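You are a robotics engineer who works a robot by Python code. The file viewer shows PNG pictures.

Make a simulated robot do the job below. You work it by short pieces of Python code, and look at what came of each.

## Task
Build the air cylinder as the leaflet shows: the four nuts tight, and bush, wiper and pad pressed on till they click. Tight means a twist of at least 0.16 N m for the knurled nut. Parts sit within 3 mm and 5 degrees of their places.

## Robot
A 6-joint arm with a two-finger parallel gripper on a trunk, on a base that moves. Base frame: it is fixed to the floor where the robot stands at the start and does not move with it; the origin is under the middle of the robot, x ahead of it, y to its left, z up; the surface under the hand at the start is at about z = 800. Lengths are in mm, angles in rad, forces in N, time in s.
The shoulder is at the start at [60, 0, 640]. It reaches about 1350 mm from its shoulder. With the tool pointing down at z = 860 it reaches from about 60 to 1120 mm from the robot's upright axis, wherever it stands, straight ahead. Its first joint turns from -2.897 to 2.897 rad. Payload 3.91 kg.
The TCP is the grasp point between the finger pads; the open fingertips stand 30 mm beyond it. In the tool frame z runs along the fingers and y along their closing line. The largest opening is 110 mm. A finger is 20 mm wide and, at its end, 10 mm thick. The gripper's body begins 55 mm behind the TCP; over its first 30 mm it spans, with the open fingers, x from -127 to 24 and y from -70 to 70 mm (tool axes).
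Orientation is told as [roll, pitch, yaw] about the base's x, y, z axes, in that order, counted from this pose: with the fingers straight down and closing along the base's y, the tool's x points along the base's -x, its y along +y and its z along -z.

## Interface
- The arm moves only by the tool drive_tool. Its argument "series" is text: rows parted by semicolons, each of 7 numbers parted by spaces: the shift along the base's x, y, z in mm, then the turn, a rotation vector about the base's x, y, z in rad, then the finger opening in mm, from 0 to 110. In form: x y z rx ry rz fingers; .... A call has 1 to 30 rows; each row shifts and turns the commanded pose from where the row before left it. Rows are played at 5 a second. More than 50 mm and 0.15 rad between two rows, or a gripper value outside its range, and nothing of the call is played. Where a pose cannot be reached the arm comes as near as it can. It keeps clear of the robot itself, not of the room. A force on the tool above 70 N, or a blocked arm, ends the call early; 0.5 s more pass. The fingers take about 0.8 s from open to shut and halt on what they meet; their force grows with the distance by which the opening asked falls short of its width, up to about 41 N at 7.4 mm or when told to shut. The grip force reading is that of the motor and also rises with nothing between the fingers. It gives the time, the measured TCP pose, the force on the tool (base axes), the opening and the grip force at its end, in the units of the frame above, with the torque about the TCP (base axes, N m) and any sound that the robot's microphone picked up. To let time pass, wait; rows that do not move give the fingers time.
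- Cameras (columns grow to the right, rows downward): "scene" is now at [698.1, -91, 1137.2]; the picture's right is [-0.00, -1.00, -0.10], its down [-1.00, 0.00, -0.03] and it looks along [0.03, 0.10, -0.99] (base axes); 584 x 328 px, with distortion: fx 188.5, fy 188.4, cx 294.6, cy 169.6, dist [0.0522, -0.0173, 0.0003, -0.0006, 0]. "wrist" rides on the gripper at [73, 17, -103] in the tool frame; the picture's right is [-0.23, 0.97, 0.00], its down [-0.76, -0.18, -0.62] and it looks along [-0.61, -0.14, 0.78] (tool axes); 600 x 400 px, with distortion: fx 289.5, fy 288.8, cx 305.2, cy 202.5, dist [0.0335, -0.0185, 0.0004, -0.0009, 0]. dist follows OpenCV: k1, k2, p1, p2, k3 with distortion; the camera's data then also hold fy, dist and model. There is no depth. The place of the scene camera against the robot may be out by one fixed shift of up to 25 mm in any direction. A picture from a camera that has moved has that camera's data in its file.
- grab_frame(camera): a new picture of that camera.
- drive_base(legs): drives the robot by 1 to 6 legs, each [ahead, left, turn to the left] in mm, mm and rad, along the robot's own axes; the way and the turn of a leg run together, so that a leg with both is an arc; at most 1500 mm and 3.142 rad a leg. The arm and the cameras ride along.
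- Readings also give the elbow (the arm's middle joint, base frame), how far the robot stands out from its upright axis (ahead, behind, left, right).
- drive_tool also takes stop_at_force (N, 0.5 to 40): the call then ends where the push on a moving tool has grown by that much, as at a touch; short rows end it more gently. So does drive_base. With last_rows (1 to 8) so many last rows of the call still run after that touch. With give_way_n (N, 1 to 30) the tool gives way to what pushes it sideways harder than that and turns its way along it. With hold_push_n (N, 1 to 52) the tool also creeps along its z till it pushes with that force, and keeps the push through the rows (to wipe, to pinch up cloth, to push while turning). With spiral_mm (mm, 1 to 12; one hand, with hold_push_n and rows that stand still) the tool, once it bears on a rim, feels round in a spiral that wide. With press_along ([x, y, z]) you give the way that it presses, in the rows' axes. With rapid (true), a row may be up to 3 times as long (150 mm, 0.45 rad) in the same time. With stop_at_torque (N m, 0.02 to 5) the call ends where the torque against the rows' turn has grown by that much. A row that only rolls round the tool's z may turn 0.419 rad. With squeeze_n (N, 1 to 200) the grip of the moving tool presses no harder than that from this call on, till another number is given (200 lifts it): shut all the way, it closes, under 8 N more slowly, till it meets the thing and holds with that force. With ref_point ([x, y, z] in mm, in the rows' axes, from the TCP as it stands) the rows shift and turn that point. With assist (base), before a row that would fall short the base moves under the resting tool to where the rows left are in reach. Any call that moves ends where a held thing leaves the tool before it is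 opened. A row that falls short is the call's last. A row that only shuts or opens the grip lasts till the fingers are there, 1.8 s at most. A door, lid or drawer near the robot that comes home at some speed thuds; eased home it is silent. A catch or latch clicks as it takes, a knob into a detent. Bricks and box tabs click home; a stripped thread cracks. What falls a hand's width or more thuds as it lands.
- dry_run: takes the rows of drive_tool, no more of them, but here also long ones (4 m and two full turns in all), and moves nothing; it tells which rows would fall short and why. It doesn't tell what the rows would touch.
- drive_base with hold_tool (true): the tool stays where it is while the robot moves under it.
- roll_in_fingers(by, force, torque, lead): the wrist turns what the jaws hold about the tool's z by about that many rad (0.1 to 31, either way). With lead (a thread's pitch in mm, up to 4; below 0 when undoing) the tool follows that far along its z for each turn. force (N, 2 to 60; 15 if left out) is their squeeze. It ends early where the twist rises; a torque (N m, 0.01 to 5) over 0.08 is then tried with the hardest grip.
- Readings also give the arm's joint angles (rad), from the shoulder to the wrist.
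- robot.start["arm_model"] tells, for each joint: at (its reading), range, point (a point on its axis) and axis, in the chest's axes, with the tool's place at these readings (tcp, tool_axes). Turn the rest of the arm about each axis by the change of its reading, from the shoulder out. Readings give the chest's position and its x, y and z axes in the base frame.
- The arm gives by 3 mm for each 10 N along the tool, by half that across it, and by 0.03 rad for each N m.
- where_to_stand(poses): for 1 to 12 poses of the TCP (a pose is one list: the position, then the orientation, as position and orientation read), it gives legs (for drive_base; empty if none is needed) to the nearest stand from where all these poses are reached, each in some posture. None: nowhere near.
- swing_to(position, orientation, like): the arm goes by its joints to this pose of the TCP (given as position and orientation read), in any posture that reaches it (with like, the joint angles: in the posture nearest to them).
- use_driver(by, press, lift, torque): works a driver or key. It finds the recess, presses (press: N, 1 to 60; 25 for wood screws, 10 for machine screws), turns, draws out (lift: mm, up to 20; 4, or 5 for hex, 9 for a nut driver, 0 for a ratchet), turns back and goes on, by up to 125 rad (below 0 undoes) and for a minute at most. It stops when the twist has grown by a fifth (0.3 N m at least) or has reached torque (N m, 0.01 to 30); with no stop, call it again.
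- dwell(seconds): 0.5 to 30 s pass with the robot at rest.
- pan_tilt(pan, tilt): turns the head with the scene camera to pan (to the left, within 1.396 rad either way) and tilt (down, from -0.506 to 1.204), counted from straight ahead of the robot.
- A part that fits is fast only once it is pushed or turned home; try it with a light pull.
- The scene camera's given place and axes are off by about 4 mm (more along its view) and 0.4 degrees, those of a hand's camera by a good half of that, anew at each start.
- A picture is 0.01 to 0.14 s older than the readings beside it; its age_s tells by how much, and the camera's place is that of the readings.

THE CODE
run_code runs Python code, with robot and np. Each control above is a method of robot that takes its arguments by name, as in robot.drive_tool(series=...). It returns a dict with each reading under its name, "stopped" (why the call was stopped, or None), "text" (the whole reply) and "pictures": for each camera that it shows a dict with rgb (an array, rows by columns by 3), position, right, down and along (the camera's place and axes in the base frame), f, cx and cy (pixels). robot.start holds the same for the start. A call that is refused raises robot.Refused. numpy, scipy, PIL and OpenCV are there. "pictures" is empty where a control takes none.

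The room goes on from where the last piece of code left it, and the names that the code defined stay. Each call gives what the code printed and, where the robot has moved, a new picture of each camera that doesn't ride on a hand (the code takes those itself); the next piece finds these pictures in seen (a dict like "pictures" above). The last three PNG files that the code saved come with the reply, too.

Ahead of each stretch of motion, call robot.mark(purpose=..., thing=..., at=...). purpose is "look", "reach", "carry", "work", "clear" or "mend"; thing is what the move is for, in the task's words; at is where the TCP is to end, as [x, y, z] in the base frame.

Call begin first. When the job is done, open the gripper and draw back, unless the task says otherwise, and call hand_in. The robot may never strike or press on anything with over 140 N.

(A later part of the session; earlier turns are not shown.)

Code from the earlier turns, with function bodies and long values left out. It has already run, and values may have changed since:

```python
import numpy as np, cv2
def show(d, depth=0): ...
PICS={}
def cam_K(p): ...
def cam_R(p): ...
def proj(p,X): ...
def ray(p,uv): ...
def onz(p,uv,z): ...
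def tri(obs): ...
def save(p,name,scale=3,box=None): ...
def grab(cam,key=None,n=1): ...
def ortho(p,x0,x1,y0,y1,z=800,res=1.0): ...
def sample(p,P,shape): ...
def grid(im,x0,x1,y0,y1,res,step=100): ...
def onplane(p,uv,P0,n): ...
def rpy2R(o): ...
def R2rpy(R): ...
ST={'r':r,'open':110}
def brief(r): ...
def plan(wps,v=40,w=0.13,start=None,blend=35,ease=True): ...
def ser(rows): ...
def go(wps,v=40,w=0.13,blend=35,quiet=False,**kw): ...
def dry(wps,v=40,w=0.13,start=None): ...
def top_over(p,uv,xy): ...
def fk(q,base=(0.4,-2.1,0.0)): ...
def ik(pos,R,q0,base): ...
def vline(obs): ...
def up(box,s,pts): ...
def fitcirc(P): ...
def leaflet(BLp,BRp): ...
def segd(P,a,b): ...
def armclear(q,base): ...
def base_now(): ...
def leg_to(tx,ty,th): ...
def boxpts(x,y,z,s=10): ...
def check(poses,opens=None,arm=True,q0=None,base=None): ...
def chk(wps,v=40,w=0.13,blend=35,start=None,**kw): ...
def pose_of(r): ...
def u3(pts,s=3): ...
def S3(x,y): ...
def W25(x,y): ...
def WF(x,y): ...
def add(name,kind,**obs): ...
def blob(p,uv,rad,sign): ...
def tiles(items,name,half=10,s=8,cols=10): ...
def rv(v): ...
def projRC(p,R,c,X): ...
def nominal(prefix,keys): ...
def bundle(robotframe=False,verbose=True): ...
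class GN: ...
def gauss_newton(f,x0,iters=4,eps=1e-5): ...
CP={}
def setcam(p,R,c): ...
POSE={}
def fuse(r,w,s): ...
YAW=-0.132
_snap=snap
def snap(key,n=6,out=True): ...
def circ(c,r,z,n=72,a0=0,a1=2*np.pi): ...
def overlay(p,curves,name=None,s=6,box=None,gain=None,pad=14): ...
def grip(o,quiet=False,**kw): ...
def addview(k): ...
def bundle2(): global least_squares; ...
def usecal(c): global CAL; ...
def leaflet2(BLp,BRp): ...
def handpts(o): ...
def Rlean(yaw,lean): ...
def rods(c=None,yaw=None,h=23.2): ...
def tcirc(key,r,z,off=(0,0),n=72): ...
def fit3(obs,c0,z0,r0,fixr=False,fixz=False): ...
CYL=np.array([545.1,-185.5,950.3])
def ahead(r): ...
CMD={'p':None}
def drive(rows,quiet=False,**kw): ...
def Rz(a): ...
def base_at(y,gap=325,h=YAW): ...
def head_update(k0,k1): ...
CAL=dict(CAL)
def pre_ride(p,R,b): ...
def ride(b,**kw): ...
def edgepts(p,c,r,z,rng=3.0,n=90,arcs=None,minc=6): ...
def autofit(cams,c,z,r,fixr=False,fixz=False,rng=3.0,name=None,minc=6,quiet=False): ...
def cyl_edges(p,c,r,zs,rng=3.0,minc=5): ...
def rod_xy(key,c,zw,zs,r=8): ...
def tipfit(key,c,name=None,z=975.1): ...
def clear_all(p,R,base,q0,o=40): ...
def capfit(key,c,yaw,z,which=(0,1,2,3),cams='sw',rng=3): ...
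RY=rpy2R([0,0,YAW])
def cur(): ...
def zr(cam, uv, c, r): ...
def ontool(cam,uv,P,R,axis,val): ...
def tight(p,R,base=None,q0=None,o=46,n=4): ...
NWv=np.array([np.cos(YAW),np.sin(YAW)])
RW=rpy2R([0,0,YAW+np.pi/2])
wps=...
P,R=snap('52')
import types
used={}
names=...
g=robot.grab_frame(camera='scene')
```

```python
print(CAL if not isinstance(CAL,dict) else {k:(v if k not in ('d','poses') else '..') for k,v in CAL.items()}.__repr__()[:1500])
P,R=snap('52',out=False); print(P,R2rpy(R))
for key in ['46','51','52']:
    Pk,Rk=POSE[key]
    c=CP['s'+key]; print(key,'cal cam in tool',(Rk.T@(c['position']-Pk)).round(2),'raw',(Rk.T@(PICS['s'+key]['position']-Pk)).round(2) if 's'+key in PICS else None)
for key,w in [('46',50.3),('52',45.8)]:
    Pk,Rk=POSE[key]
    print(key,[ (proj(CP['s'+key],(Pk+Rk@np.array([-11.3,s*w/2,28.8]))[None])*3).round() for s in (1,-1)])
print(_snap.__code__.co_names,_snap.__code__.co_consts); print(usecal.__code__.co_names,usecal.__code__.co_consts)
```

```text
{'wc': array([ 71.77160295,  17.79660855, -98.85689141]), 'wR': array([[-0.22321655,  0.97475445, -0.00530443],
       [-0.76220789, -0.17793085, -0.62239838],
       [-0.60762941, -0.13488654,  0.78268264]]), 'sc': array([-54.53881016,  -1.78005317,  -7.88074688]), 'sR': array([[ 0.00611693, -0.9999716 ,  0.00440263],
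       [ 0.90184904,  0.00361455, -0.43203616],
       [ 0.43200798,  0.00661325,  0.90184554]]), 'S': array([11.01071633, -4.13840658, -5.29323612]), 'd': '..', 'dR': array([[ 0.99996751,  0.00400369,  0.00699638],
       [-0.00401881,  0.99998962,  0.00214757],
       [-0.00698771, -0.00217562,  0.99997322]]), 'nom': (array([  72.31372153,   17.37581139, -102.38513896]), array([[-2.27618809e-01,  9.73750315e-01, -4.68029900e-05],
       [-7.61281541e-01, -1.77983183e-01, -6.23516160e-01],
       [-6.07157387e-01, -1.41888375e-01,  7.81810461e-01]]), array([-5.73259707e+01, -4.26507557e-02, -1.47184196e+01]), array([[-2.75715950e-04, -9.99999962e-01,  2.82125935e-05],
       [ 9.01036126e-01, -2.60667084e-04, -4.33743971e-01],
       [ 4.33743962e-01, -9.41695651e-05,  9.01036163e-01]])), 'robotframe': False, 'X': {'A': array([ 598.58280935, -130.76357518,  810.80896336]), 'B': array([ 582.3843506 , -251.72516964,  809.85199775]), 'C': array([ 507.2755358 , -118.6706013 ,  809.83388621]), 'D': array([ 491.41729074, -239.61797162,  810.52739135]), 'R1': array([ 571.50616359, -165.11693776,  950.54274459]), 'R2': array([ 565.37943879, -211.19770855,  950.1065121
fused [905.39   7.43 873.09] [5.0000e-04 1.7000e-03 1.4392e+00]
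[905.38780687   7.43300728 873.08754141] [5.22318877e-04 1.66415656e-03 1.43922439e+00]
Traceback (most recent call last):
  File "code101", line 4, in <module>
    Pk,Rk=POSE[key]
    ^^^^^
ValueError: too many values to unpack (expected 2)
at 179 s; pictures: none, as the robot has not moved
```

```python
for key,w in [('46',50.3),('52',45.8)]:
    Pk,Rk=POSE[key][:2]
    print(key,[ (proj(CP['s'+key],(Pk+Rk@np.array([-11.3,s*w/2,28.8]))[None])*3).round() for s in (1,-1)])
X=tri([(CP['s52'],S3(863,663)),(CP['w52'],W25(712,318))]); print(X)
fi=autofit([('s52',None),('w52',None)],X[0][:2],X[0][2],8.1,name=None,minc=3)
fo=autofit([('s52',None),('w52',None)],X[0][:2],X[0][2],15,name=None,minc=3)
cs=[circ(fi[:2],fi[3],fi[2]),circ(fi[:2],15,fi[2]),circ(fi[:2],15,800)]
overlay(CP['s52'],cs,'a.png',None,gain=3); overlay(CP['w52'],cs,'b.png',None,gain=3)
for uv in [(1527,5),(1333,520),(1205,870)]:
    Xw=onz(CP['s52'],S3(*uv),800)[0]; print(Xw.round(1), Xw[:2]@NWv)
for uv in [(1585,5),(1400,520),(1255,900)]:
    Xw=onz(CP['s52'],S3(*uv),800)[0]; print('shadow',Xw.round(1), Xw[:2]@NWv)
```

```text
46 [array([[558., 910.]]), array([[1121.,  909.]])]
52 [array([[430., 803.]]), array([[1010.,  797.]])]
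(array([913.98246395,   1.59463885, 810.03050634]), [0.08, 0.08])
fit [914.09   1.8  810.65   8.13] med 0.07 [90, 90]
fit [914.04   1.82 810.39  14.75] med 0.15 [87, 82]
a.png box (238, 165, 335, 260) s 11
b.png box (244, 81, 323, 164) s 13
[992.   68.5 800. ] 974.3514993574958
[984.4  10.8 800. ] 974.3778041671366
[973.8 -68.8 800. ] 974.3521659866386
shadow [998.   67.8 800. ] 980.4283399378313
shadow [993.6   9.5 800. ] 983.7097225223023
shadow [984.9 -79.9 800. ] 986.814187248685
at 179 s; pictures: a.png, b.png
```

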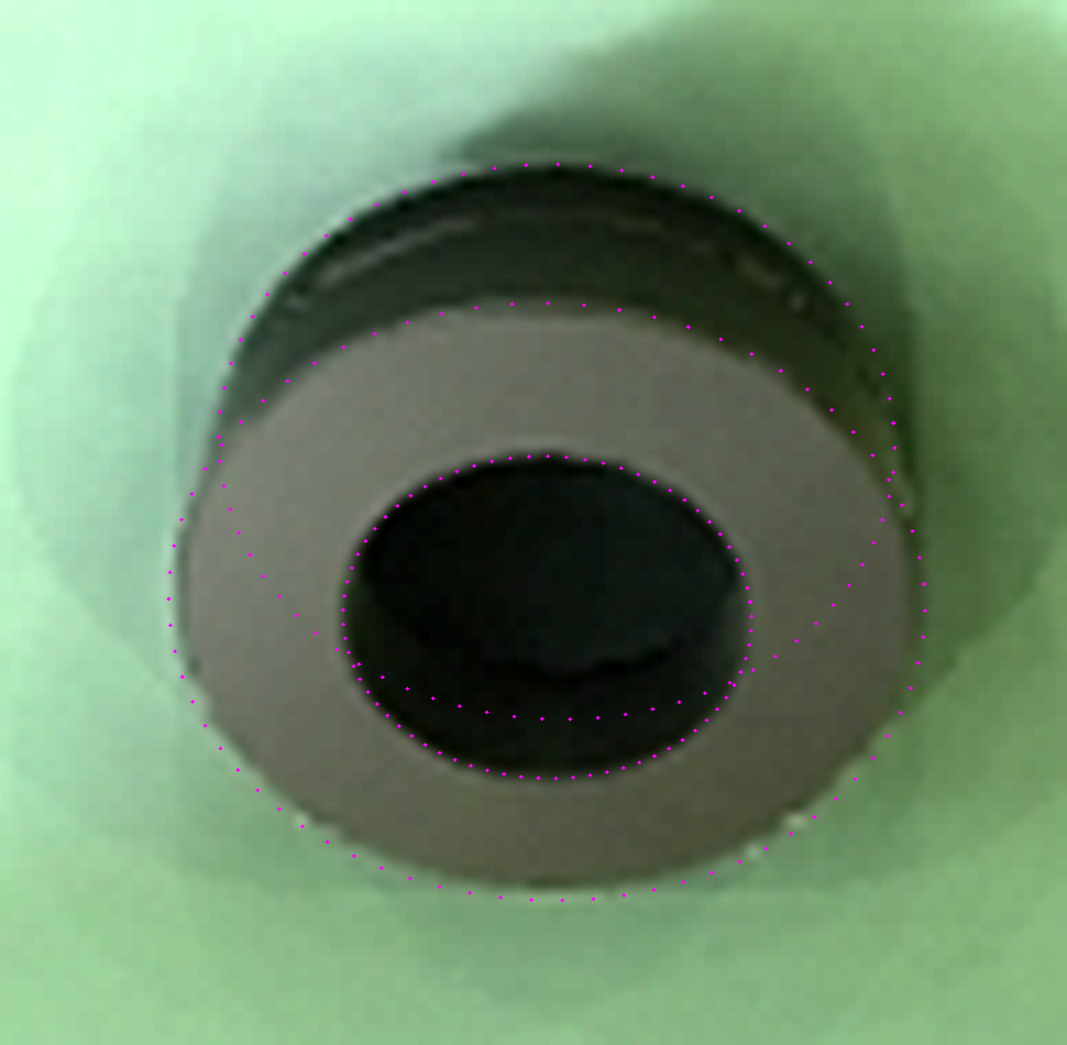

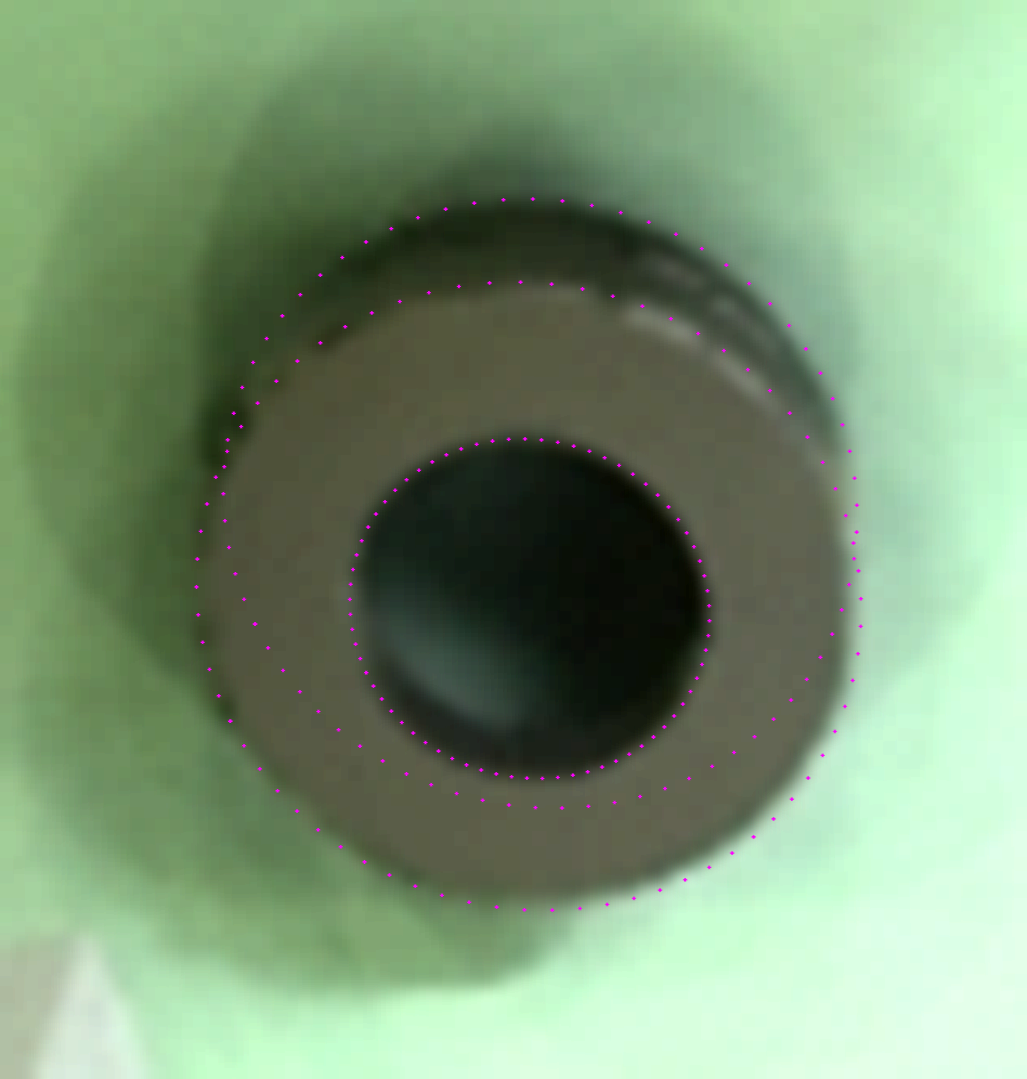

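```python
cW=np.array([914.07,1.8])
r=go([([912.5,1.8,852],RW,42),([914.0,1.2,832.3],RW,37)],v=14,blend=10,stop_at_force=8)
P,R=snap('53')
b=autofit([('w53',None)],cW,810.6,8.13,fixz=True,name=None,minc=3); print(R.T@(np.array([b[0],b[1],800])-P))
```

```text
t 181.1 pos [914.9, 1.7, 832.3] ori [-0.006, 0.003, 1.439] F [1.1, -0.5, 0.0] M [0.01, 0.0, 0.03] w 37.9 g 0.0 stop None
    joint angles: [-0.176, 0.344, 0.0, 1.573, -0.005, 1.218, -1.396]
    joints allow a turn about the tool's z of: [4.363, -1.571]
    actual-cmd [0.9 0.5 0. ] [-0.0038 -0.0056  0.0002]
fused [915.     1.48 831.71] [-0.0053  0.0039  1.4388]
fit [914.08   1.34 810.6    8.08] med 0.05 [90]
[ 0.13099742  1.07060594 31.70638736]
at 181 s; pictures: scene, s.png, w.png
```

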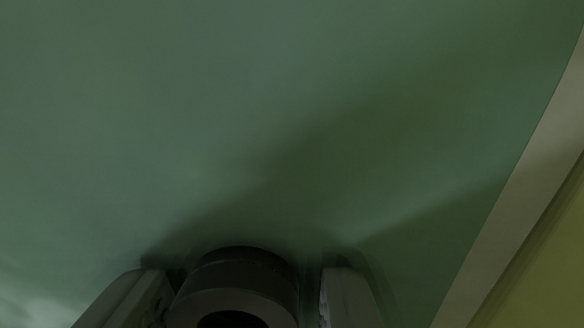

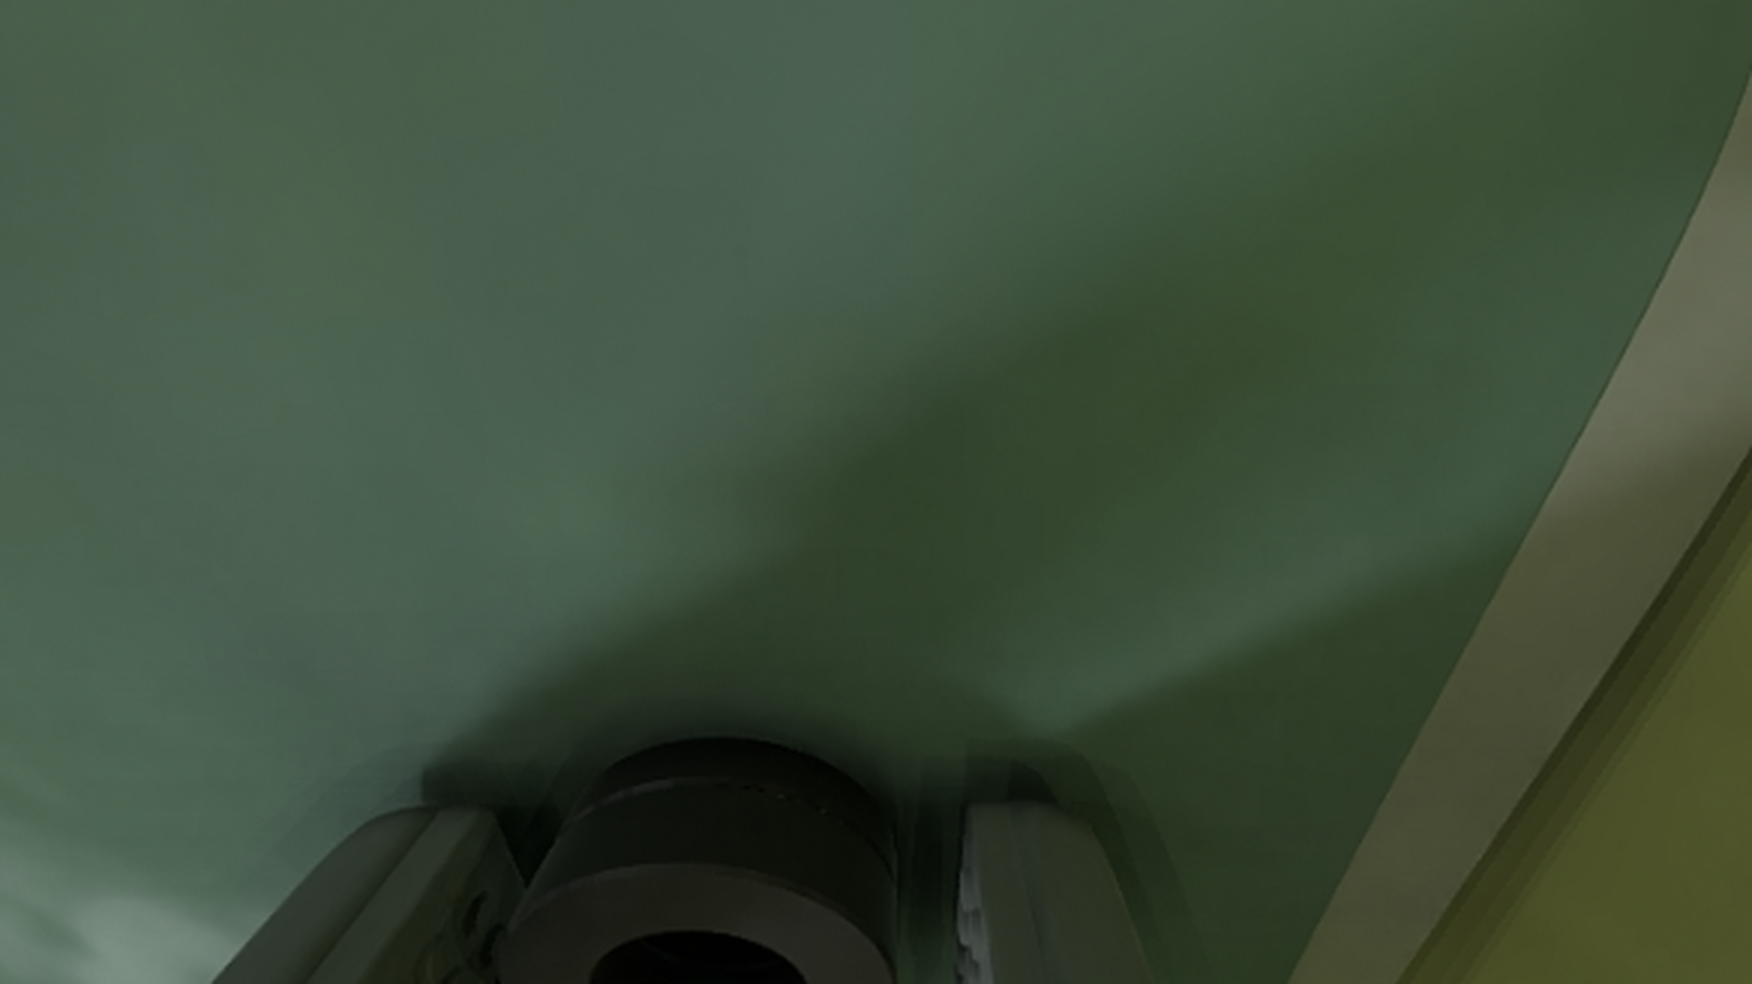

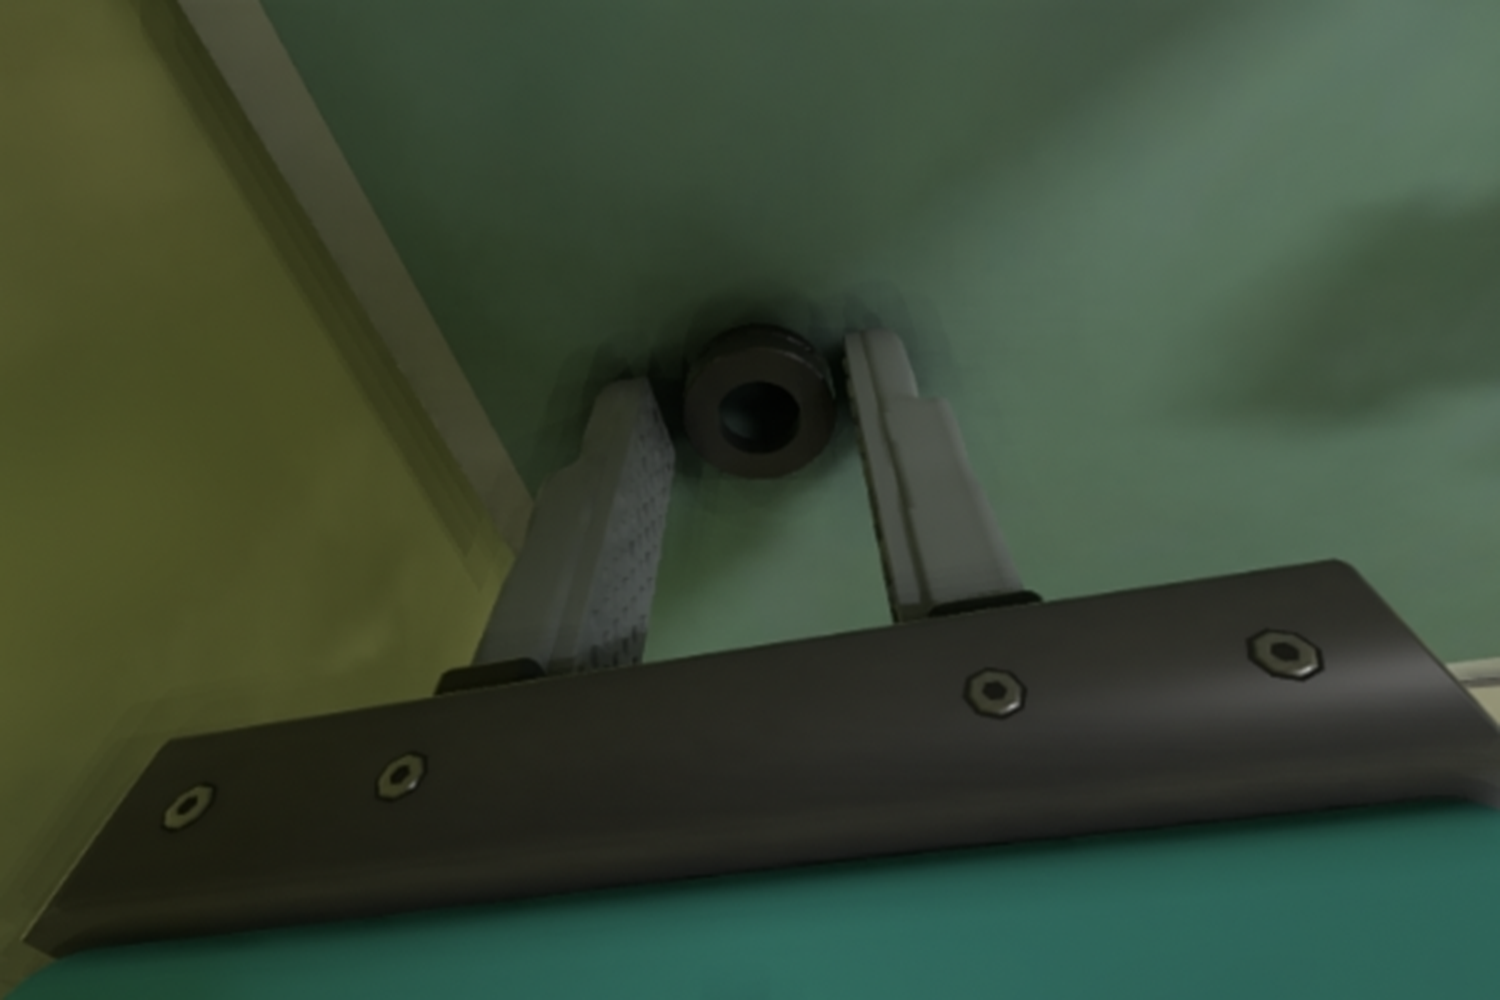

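```python
r=grip(0,squeeze_n=200)
P,R=snap('54',out=False); print(P,R2rpy(R))
b=autofit([('w54',None)],cW,810.6,8.13,fixz=True,name=None,minc=3); HB=R.T@(np.array([b[0],b[1],800])-P); print(HB)
RH=rpy2R([-0.003,0.002,YAW+np.pi/2])
tgt=np.array([544.9,-185.4,984])-RH@HB
wps=[([905,8,870],RH,0),([893,30,930],RH,0),([880,36,1040],RH,0),([700,-45,1062],RH,0),([tgt[0],tgt[1],1045],RH,0),(tgt,RH,0)]
rows=chk(wps,v=42,blend=25)
rows_,poses=plan(wps,42,0.14,blend=25)
for (p_,R_) in poses:
    print(np.round(p_), tight(p_,R_,o=30,n=3)[2])
```

```text
t 181.7 pos [914.8, 2.2, 832.1] ori [-0.004, 0.003, 1.439] F [0.0, -0.5, 0.8] M [-0.02, -0.01, 0.0] w 28.8 g 40.6 stop None
    mean force: [0.3, -0.45, 0.5]
    joint angles: [-0.176, 0.344, 0.0, 1.573, -0.005, 1.218, -1.395]
    joints allow a turn about the tool's z of: [4.363, -1.571]
    actual-cmd [ 0.8  1.  -0.2] [-0.0035 -0.0036  0.0002]
fused [914.89   1.94 831.57] [-0.0041  0.0044  1.4388]
[914.88613972   1.93607794 831.56784074] [-0.00405281  0.00435273  1.43878454]
fit [914.99   1.61 810.6    8.11] med 0.05 [81]
[ 1.75421174e-01 -1.77168639e-02  3.15692344e+01]
18 rows
close: {'fing-cyl': (11, 17), 'palm-backwall': (20, 0), 'head-left': (46, 7), 'head-backwall': (42, 0), 'cam-signal': (30, 2), 'wrist-signal': (58, 0), 'wrist-backwall': (40, 0), 'ARM-signal': (42, 0)} ik err 0.0 q end [ 0.24 -0.27  0.    1.93 -0.    1.48 -1.8 ]
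[911.   4. 845.] [('palm-wall', 20), ('wrist-wall', 40), ('head-wall', 42)]
[905.   9. 871.] [('palm-wall', 27), ('cam-signal', 34), ('wrist-wall', 47)]
[897.  22. 909.] [('cam-signal', 30), ('palm-wall', 36), ('wrist-wall', 56)]
[891.  31. 948.] [('cam-signal', 37), ('palm-wall', 44), ('wrist-wall', 64)]
[886.  33. 988.] [('cam-signal', 40), ('palm-wall', 49), ('wrist-wall', 69)]
[ 880.   35. 1027.] [('palm-wall', 55), ('cam-signal', 63), ('head-left', 71)]
[ 853.   24. 1043.] [('head-left', 56), ('cam-signal', 72), ('palm-wall', 80)]
[ 816.    7. 1048.] [('head-left', 46), ('palm-signal', 78), ('fing-signal', 82)]
[ 779.   -9. 1052.] [('head-left', 62), ('fing-signal', 68), ('palm-signal', 68)]
[ 742.  -26. 1057.] [('fing-signal', 75), ('palm-signal', 81), ('head-left', 82)]
[ 706.  -44. 1061.] [('fing-signal', 96), ('head-left', 104), ('palm-signal', 107)]
[ 674.  -68. 1059.] [('fing-signal', 118), ('palm-signal', 131), ('head-left', 135)]
[ 644.  -96. 1056.] [('fing-cyl', 108), ('fing-signal', 139), ('palm-signal', 152)]
[ 614. -123. 1053.] [('fing-cyl', 82), ('palm-cyl', 140), ('fing-signal', 161)]
[ 583. -150. 1049.] [('fing-cyl', 53), ('palm-cyl', 130), ('head-cyl', 144)]
[ 553. -177. 1046.] [('fing-cyl', 41), ('palm-cyl', 125), ('head-cyl', 130)]
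[ 545. -185. 1029.] [('fing-cyl', 28), ('palm-cyl', 109), ('head-cyl', 111)]
[ 545. -185. 1016.] [('fing-cyl', 18), ('palm-cyl', 95), ('head-cyl', 98)]
at 182 s; pictures: scene
```

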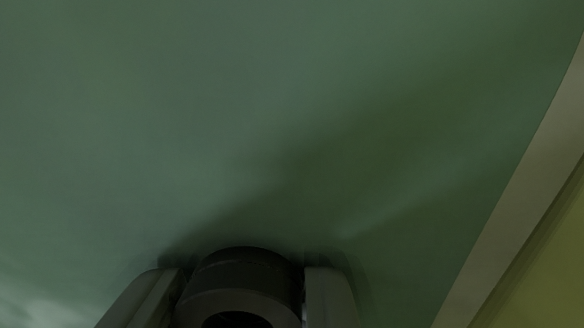

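```python
robot.mark(purpose="carry",thing="wiper",at=[544.9,-185.4,974])
r=go(wps,v=42,blend=25)
P,R=snap('55'); print(P+R@HB)
```

```text
t 185.7 pos [545.6, -183.0, 1015.5] ori [-0.004, 0.003, 1.439] F [-0.7, 0.2, 0.5] M [0.04, 0.01, 0.0] w 28.8 g 40.9 stop None
    joint angles: [0.223, -0.269, 0.0, 1.927, -0.003, 1.478, -1.796]
    joints allow a turn about the tool's z of: [4.712, -1.222]
    actual-cmd [ 0.8  2.1 -0.1] [-0.0011 -0.0009  0.0002]
fused [ 547.36 -183.38 1015.84] [-0.004   0.0039  1.4384]
[ 547.46109556 -183.69551194  984.2687639 ]
at 186 s; pictures: scene, s.png, w.png
```

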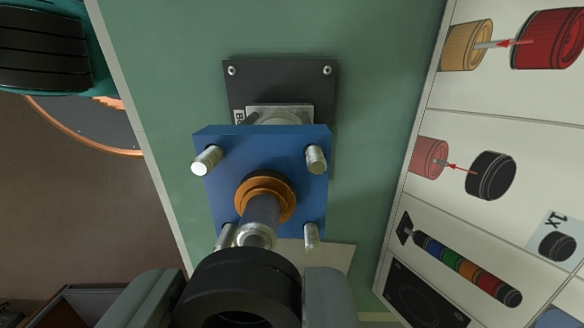

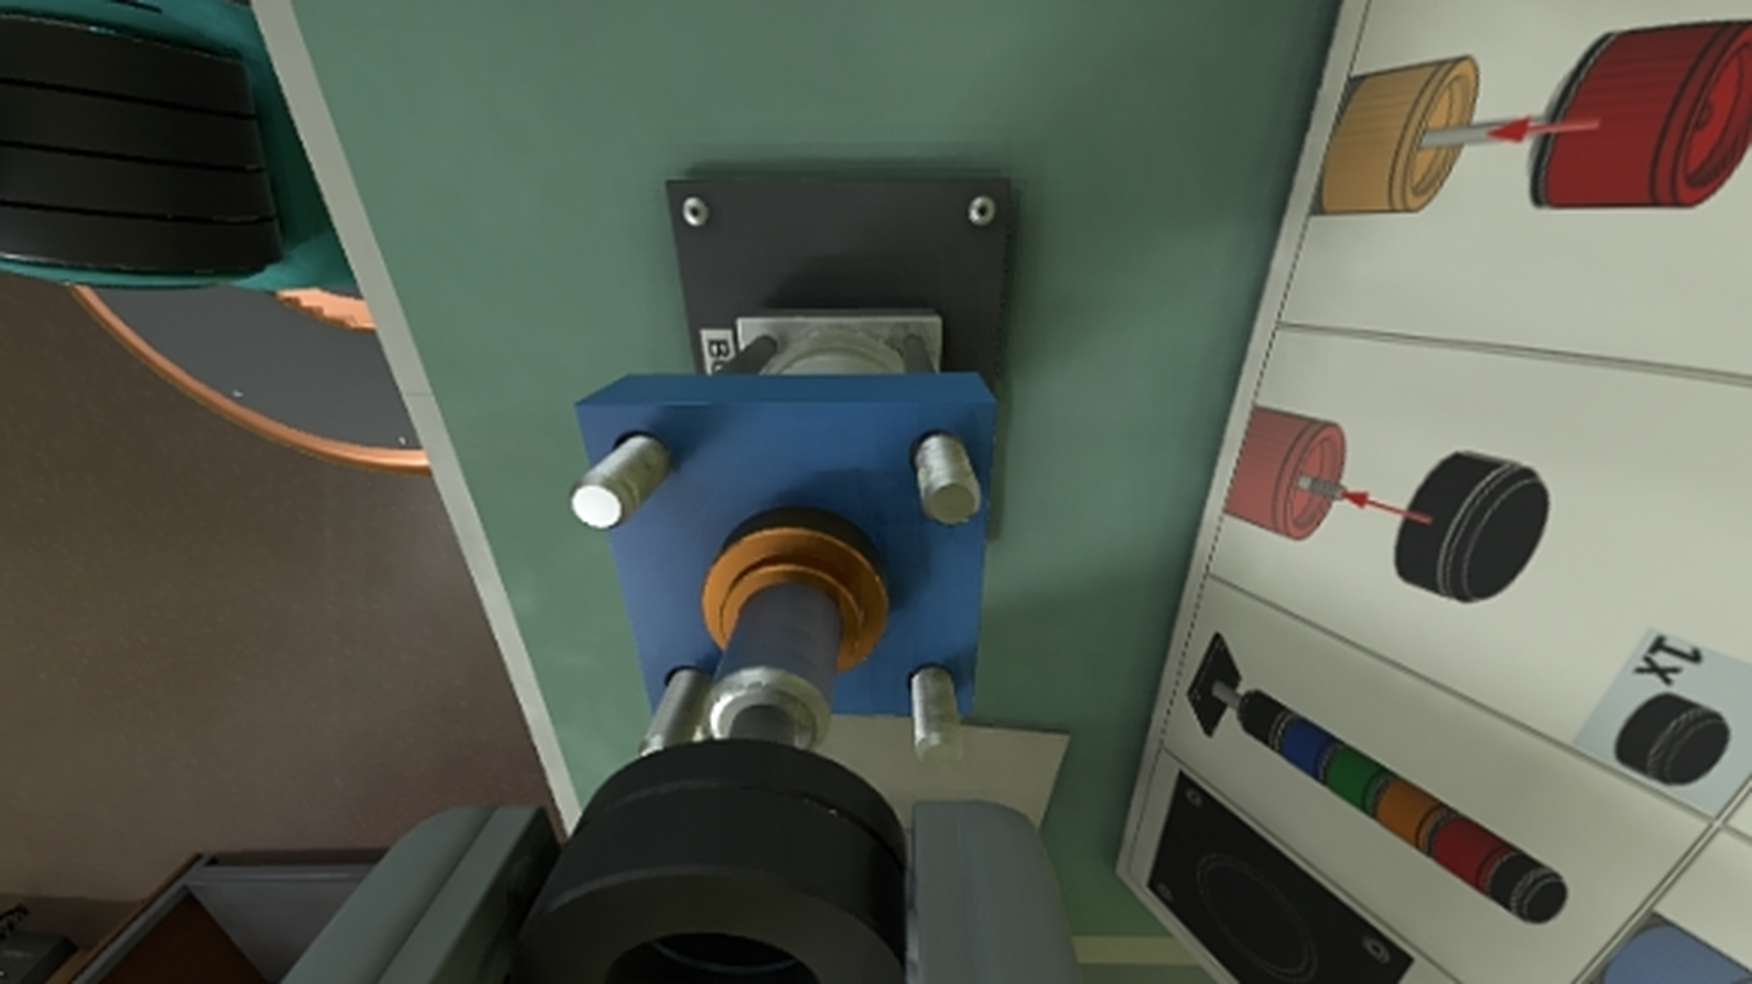

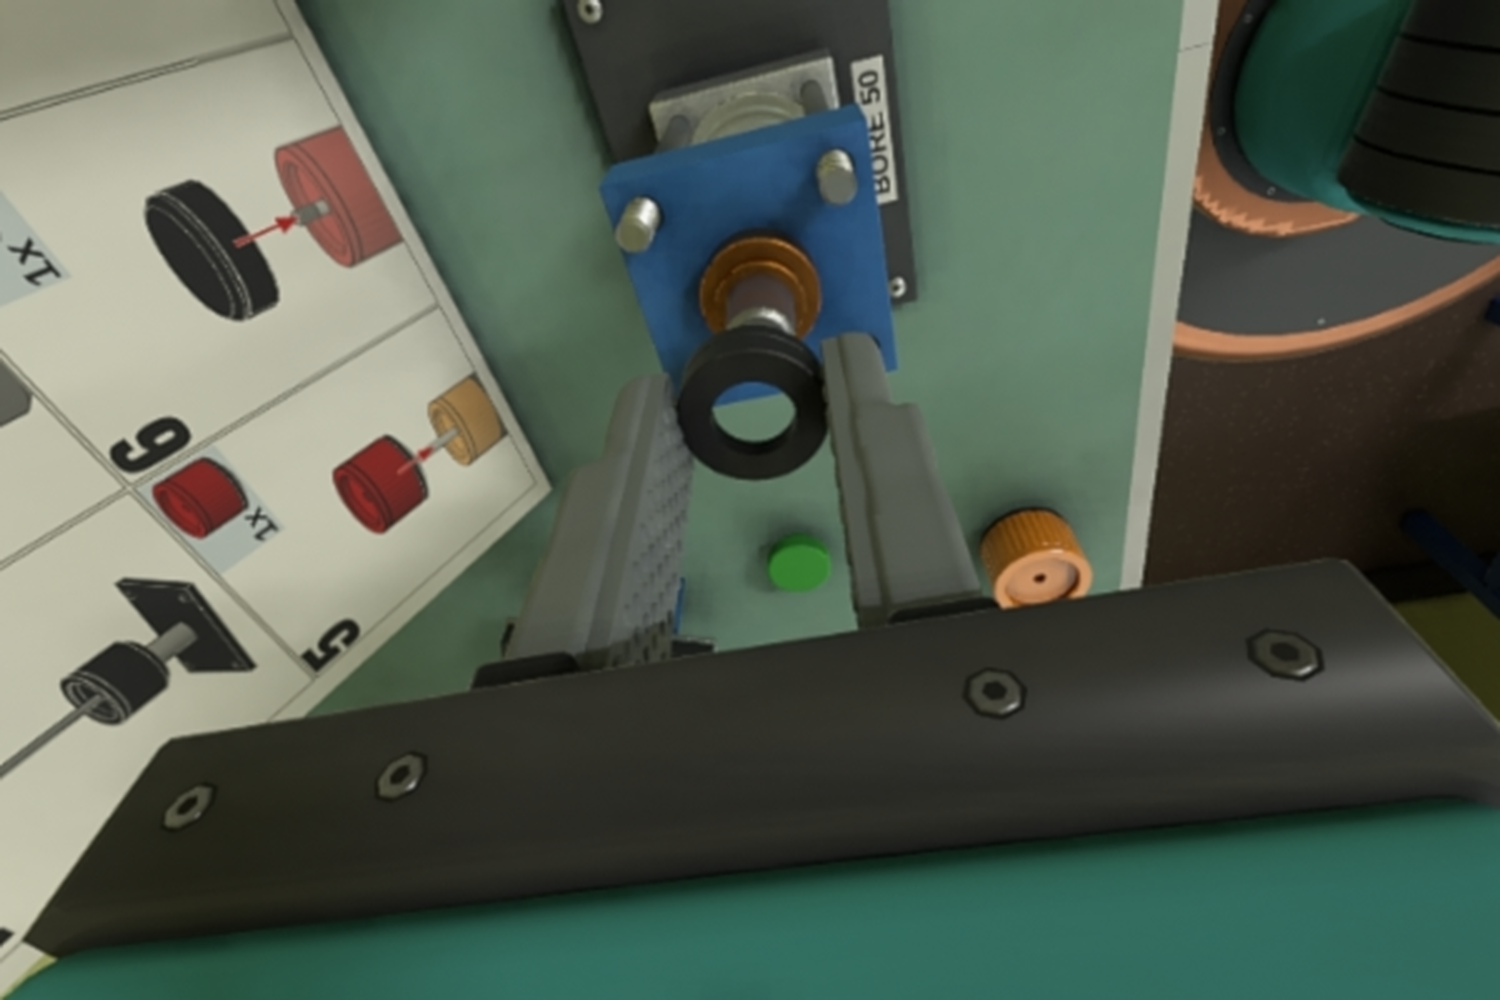

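```python
rr_=np.array(rods())
for cam,pts in [('s55',[(596,507),(953,502)]),('w55',[(634,234),(838,188)])]:
    for uv in pts:
        Xq=onz(CP[cam],(S3 if cam[0]=='s' else W25)(*uv),950.3)[0]
        f_=autofit([(cam,None)],Xq[:2],950.3,2.9,fixz=True,fixr=True,quiet=True,rng=1.5)
        k=np.argmin(np.linalg.norm(rr_-Xq[:2],axis=1)); print(cam,k,(Xq[:2]-rr_[k]).round(2),(f_[:2]-rr_[k]).round(2))
fb=autofit([('s55',None),('w55',None)],CYL[:2],942,15,fixr=True,name='a.png')
print(CMD['p'], tgt)
```

```text
s55 2 [ 0.06 -1.11] [ 0.14 -0.99]
s55 0 [ 0.7  -0.75] [ 0.58 -0.98]
w55 1 [ 0.16 -1.01] [-0.5  -0.03]
w55 3 [ 0.87 -0.52] [0.02 0.05]
fit [ 545.36 -185.88  942.21   15.  ] med 0.09 [79, 81]
[ 544.81995208 -185.14871949 1015.56862523] [ 544.81995208 -185.14871949 1015.56862523]
at 186 s; pictures: a.png
```

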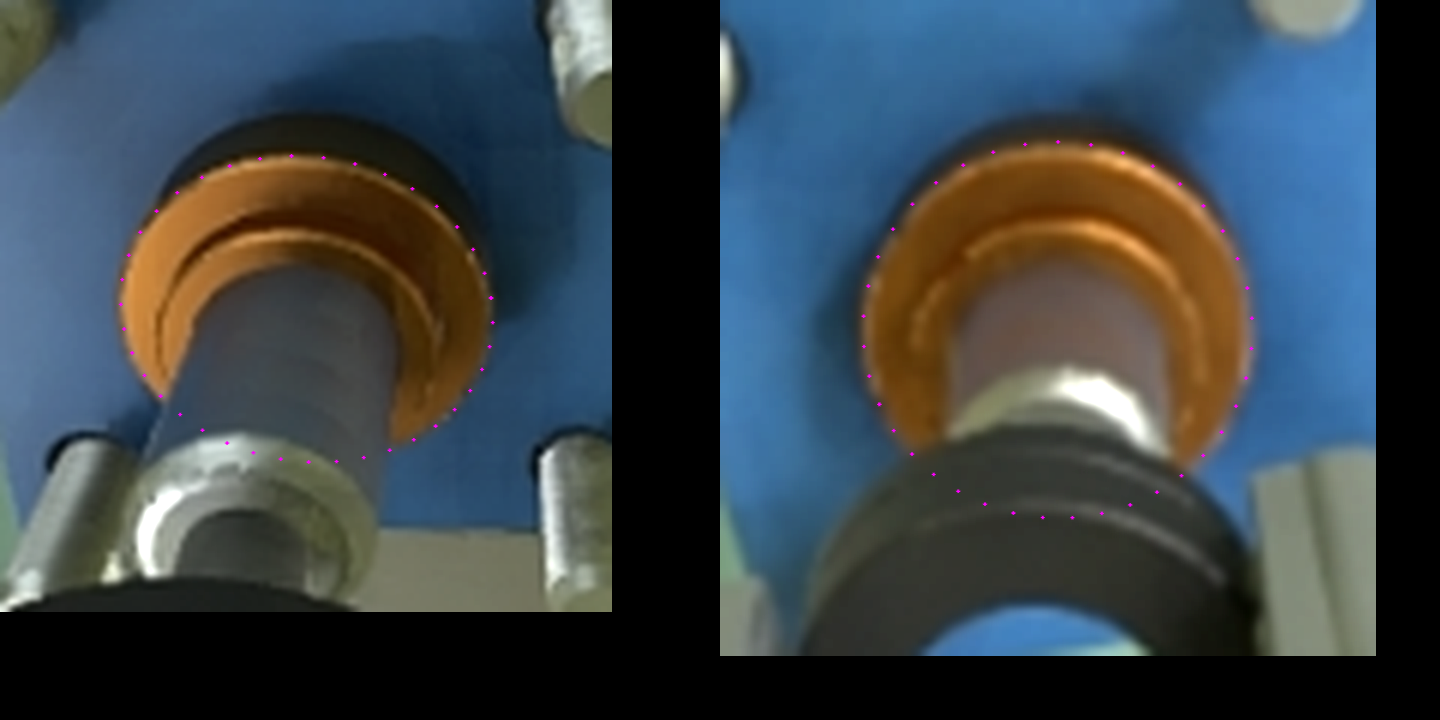

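```python
r=drive([[-0.2,-0.8,-3,0,0,0,0],[0,-0.5,-4,0,0,0,0],[0,0,-4,0,0,0,0],[0,0,-4,0,0,0,0],[0,0,-3,0,0,0,0]],stop_at_force=6)
P,R=snap('56'); print(P+R@HB)
fb=autofit([('s56',[(0,360)]),('w56',None)],CYL[:2],942.2,15,fixr=True,fixz=True,name='a.png')
```

```text
t 187.1 pos [545.7, -185.8, 997.8] ori [-0.004, 0.003, 1.439] F [-0.6, 0.4, 0.2] M [-0.02, 0.02, 0.02] w 28.8 g 40.9 stop None
    joint angles: [0.23, -0.271, 0.0, 1.962, -0.002, 1.443, -1.803]
    joints allow a turn about the tool's z of: [4.712, -1.047]
    actual-cmd [1.1 0.6 0.2] [-0.0011 -0.0009  0.0002]
fused [ 545.89 -185.99  997.7 ] [-0.0039  0.0034  1.4388]
[ 545.98752195 -186.29221814  966.13671393]
fit [ 545.48 -185.81  942.2    15.  ] med 0.13 [65]
at 187 s; pictures: scene, s.png, w.png, a.png
```

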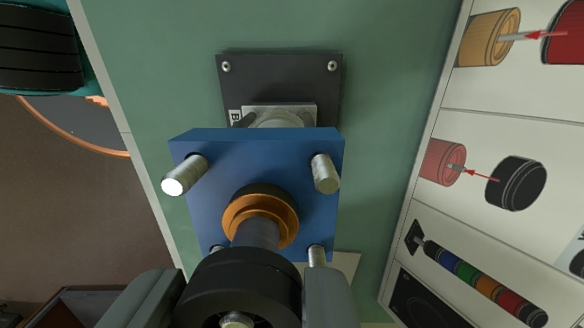

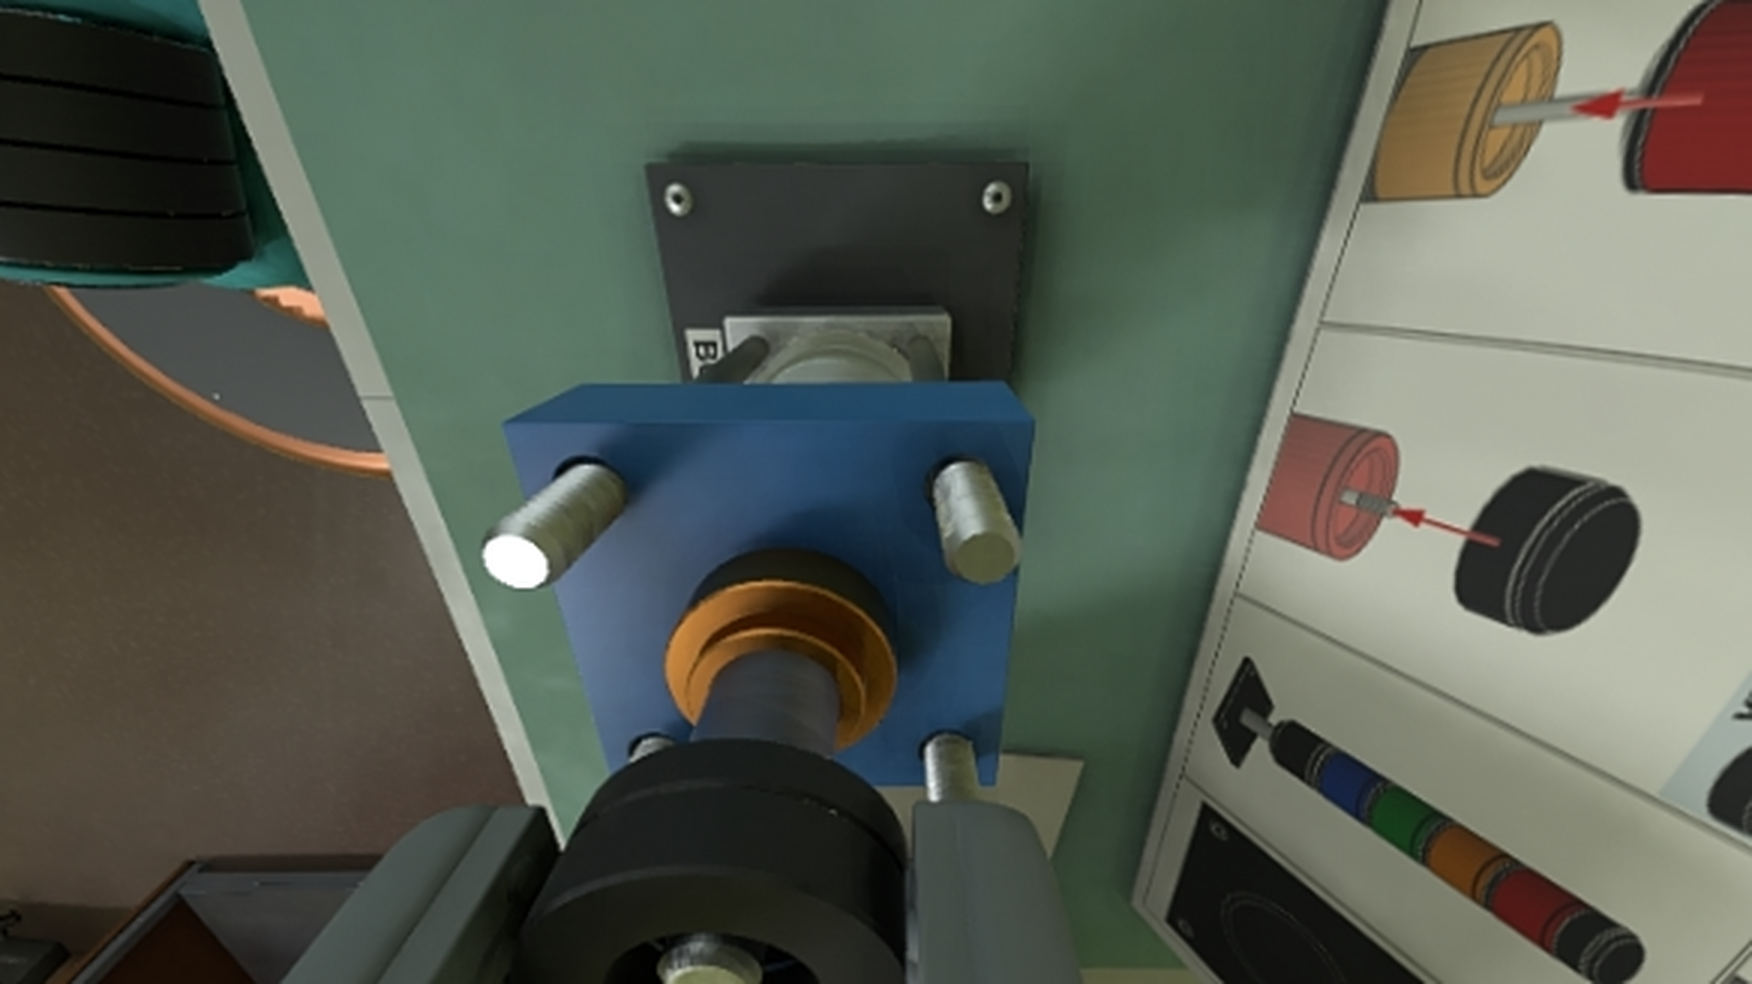

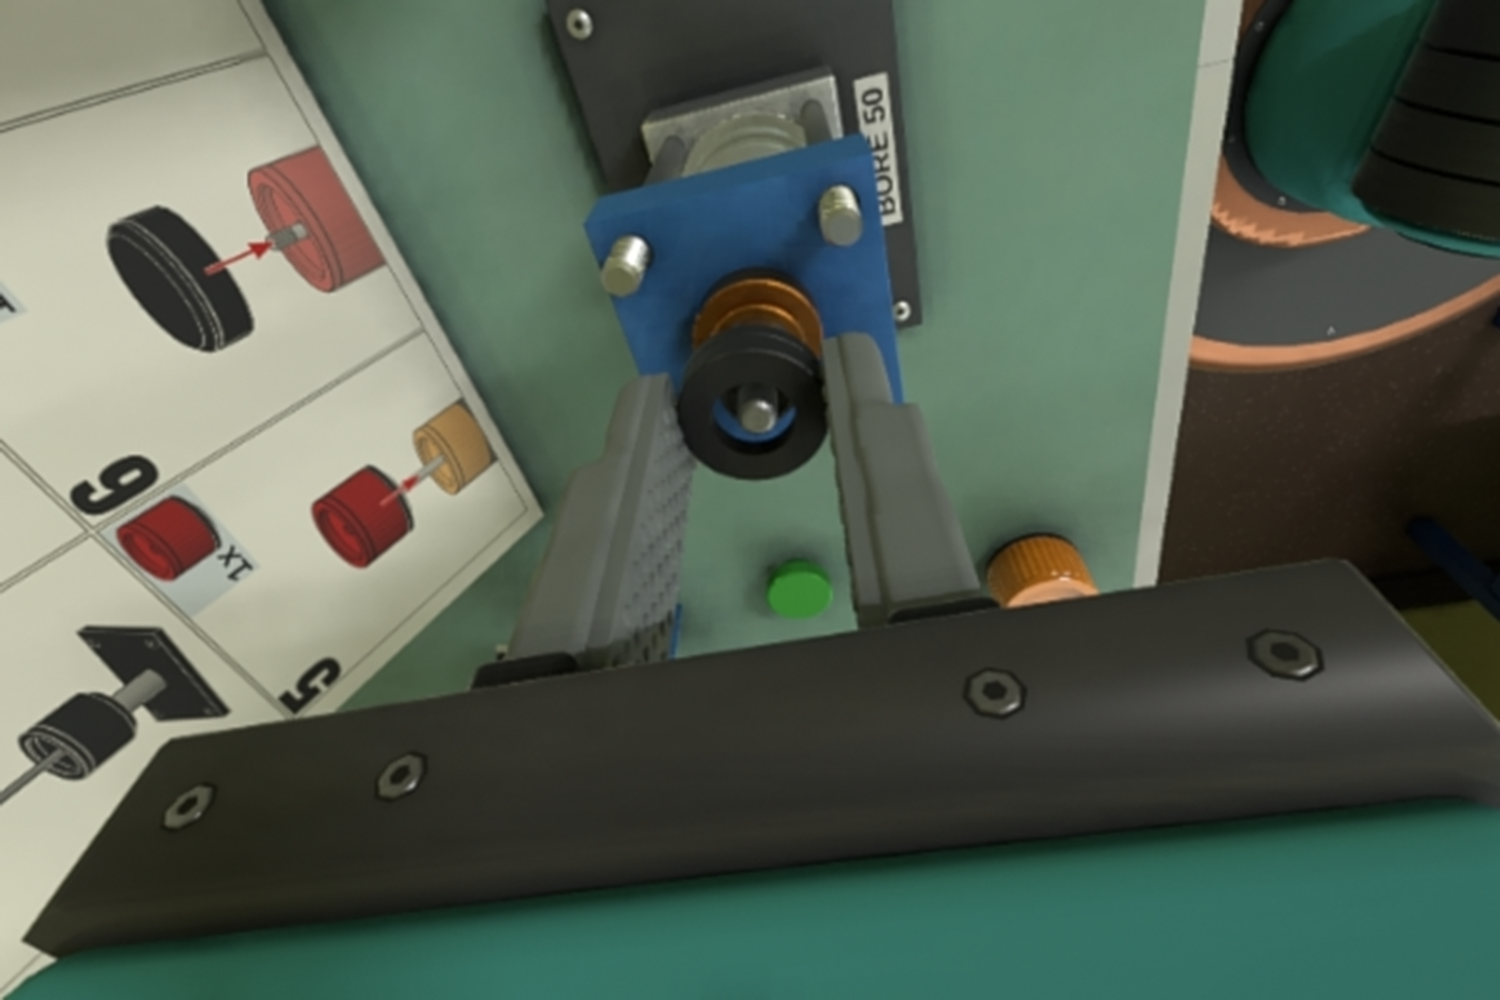

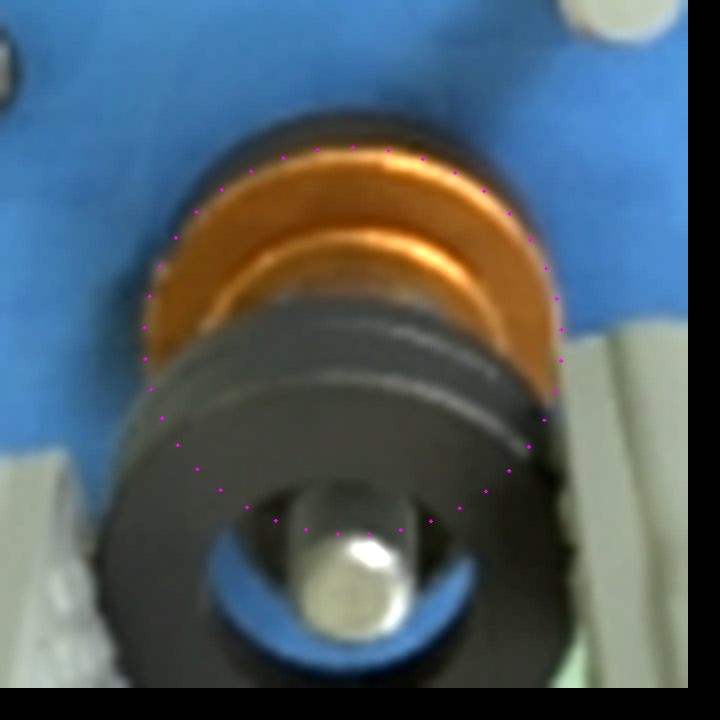

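```python
rows=[[0,0.3,-2,0,0,0,0],[0,0.3,-1.5,0,0,0,0]]+[[0,0,-1.25,0,0,0.025,0]]*4+[[0,0,-3.1,0,0,-0.053,0]]*3+[[0,0,-1.2,0,0,0.02,0]]*3+[[0,0,-1.25,0,0,0,0]]*5
print(np.sum(rows,0))
robot.mark(purpose="work",thing="wiper",at=[545,-185.5,973.8])
r=drive(rows,stop_at_force=14)
P,R=snap('57'); print(P+R@HB)
```

```text
[ 0.000e+00  6.000e-01 -2.765e+01  0.000e+00  0.000e+00  1.000e-03
  0.000e+00]
t 190.7 pos [543.3, -185.0, 975.6] ori [-0.004, 0.002, 1.435] F [-0.5, 0.8, 10.6] M [0.03, 0.05, 0.01] w 28.8 g 40.6 stop None
    joint angles: [0.232, -0.269, 0.0, 2.0, 0.0, 1.401, -1.805]
    joints allow a turn about the tool's z of: [4.712, -1.047]
    heard: snap
    actual-cmd [-1.3  0.8  5.7] [-0.0001 -0.001  -0.0048]
fused [ 544.47 -185.93  975.05] [-0.0048  0.0022  1.4363]
[ 544.6054565  -186.19613744  943.48138618]
at 191 s; pictures: scene, s.png, w.png
```

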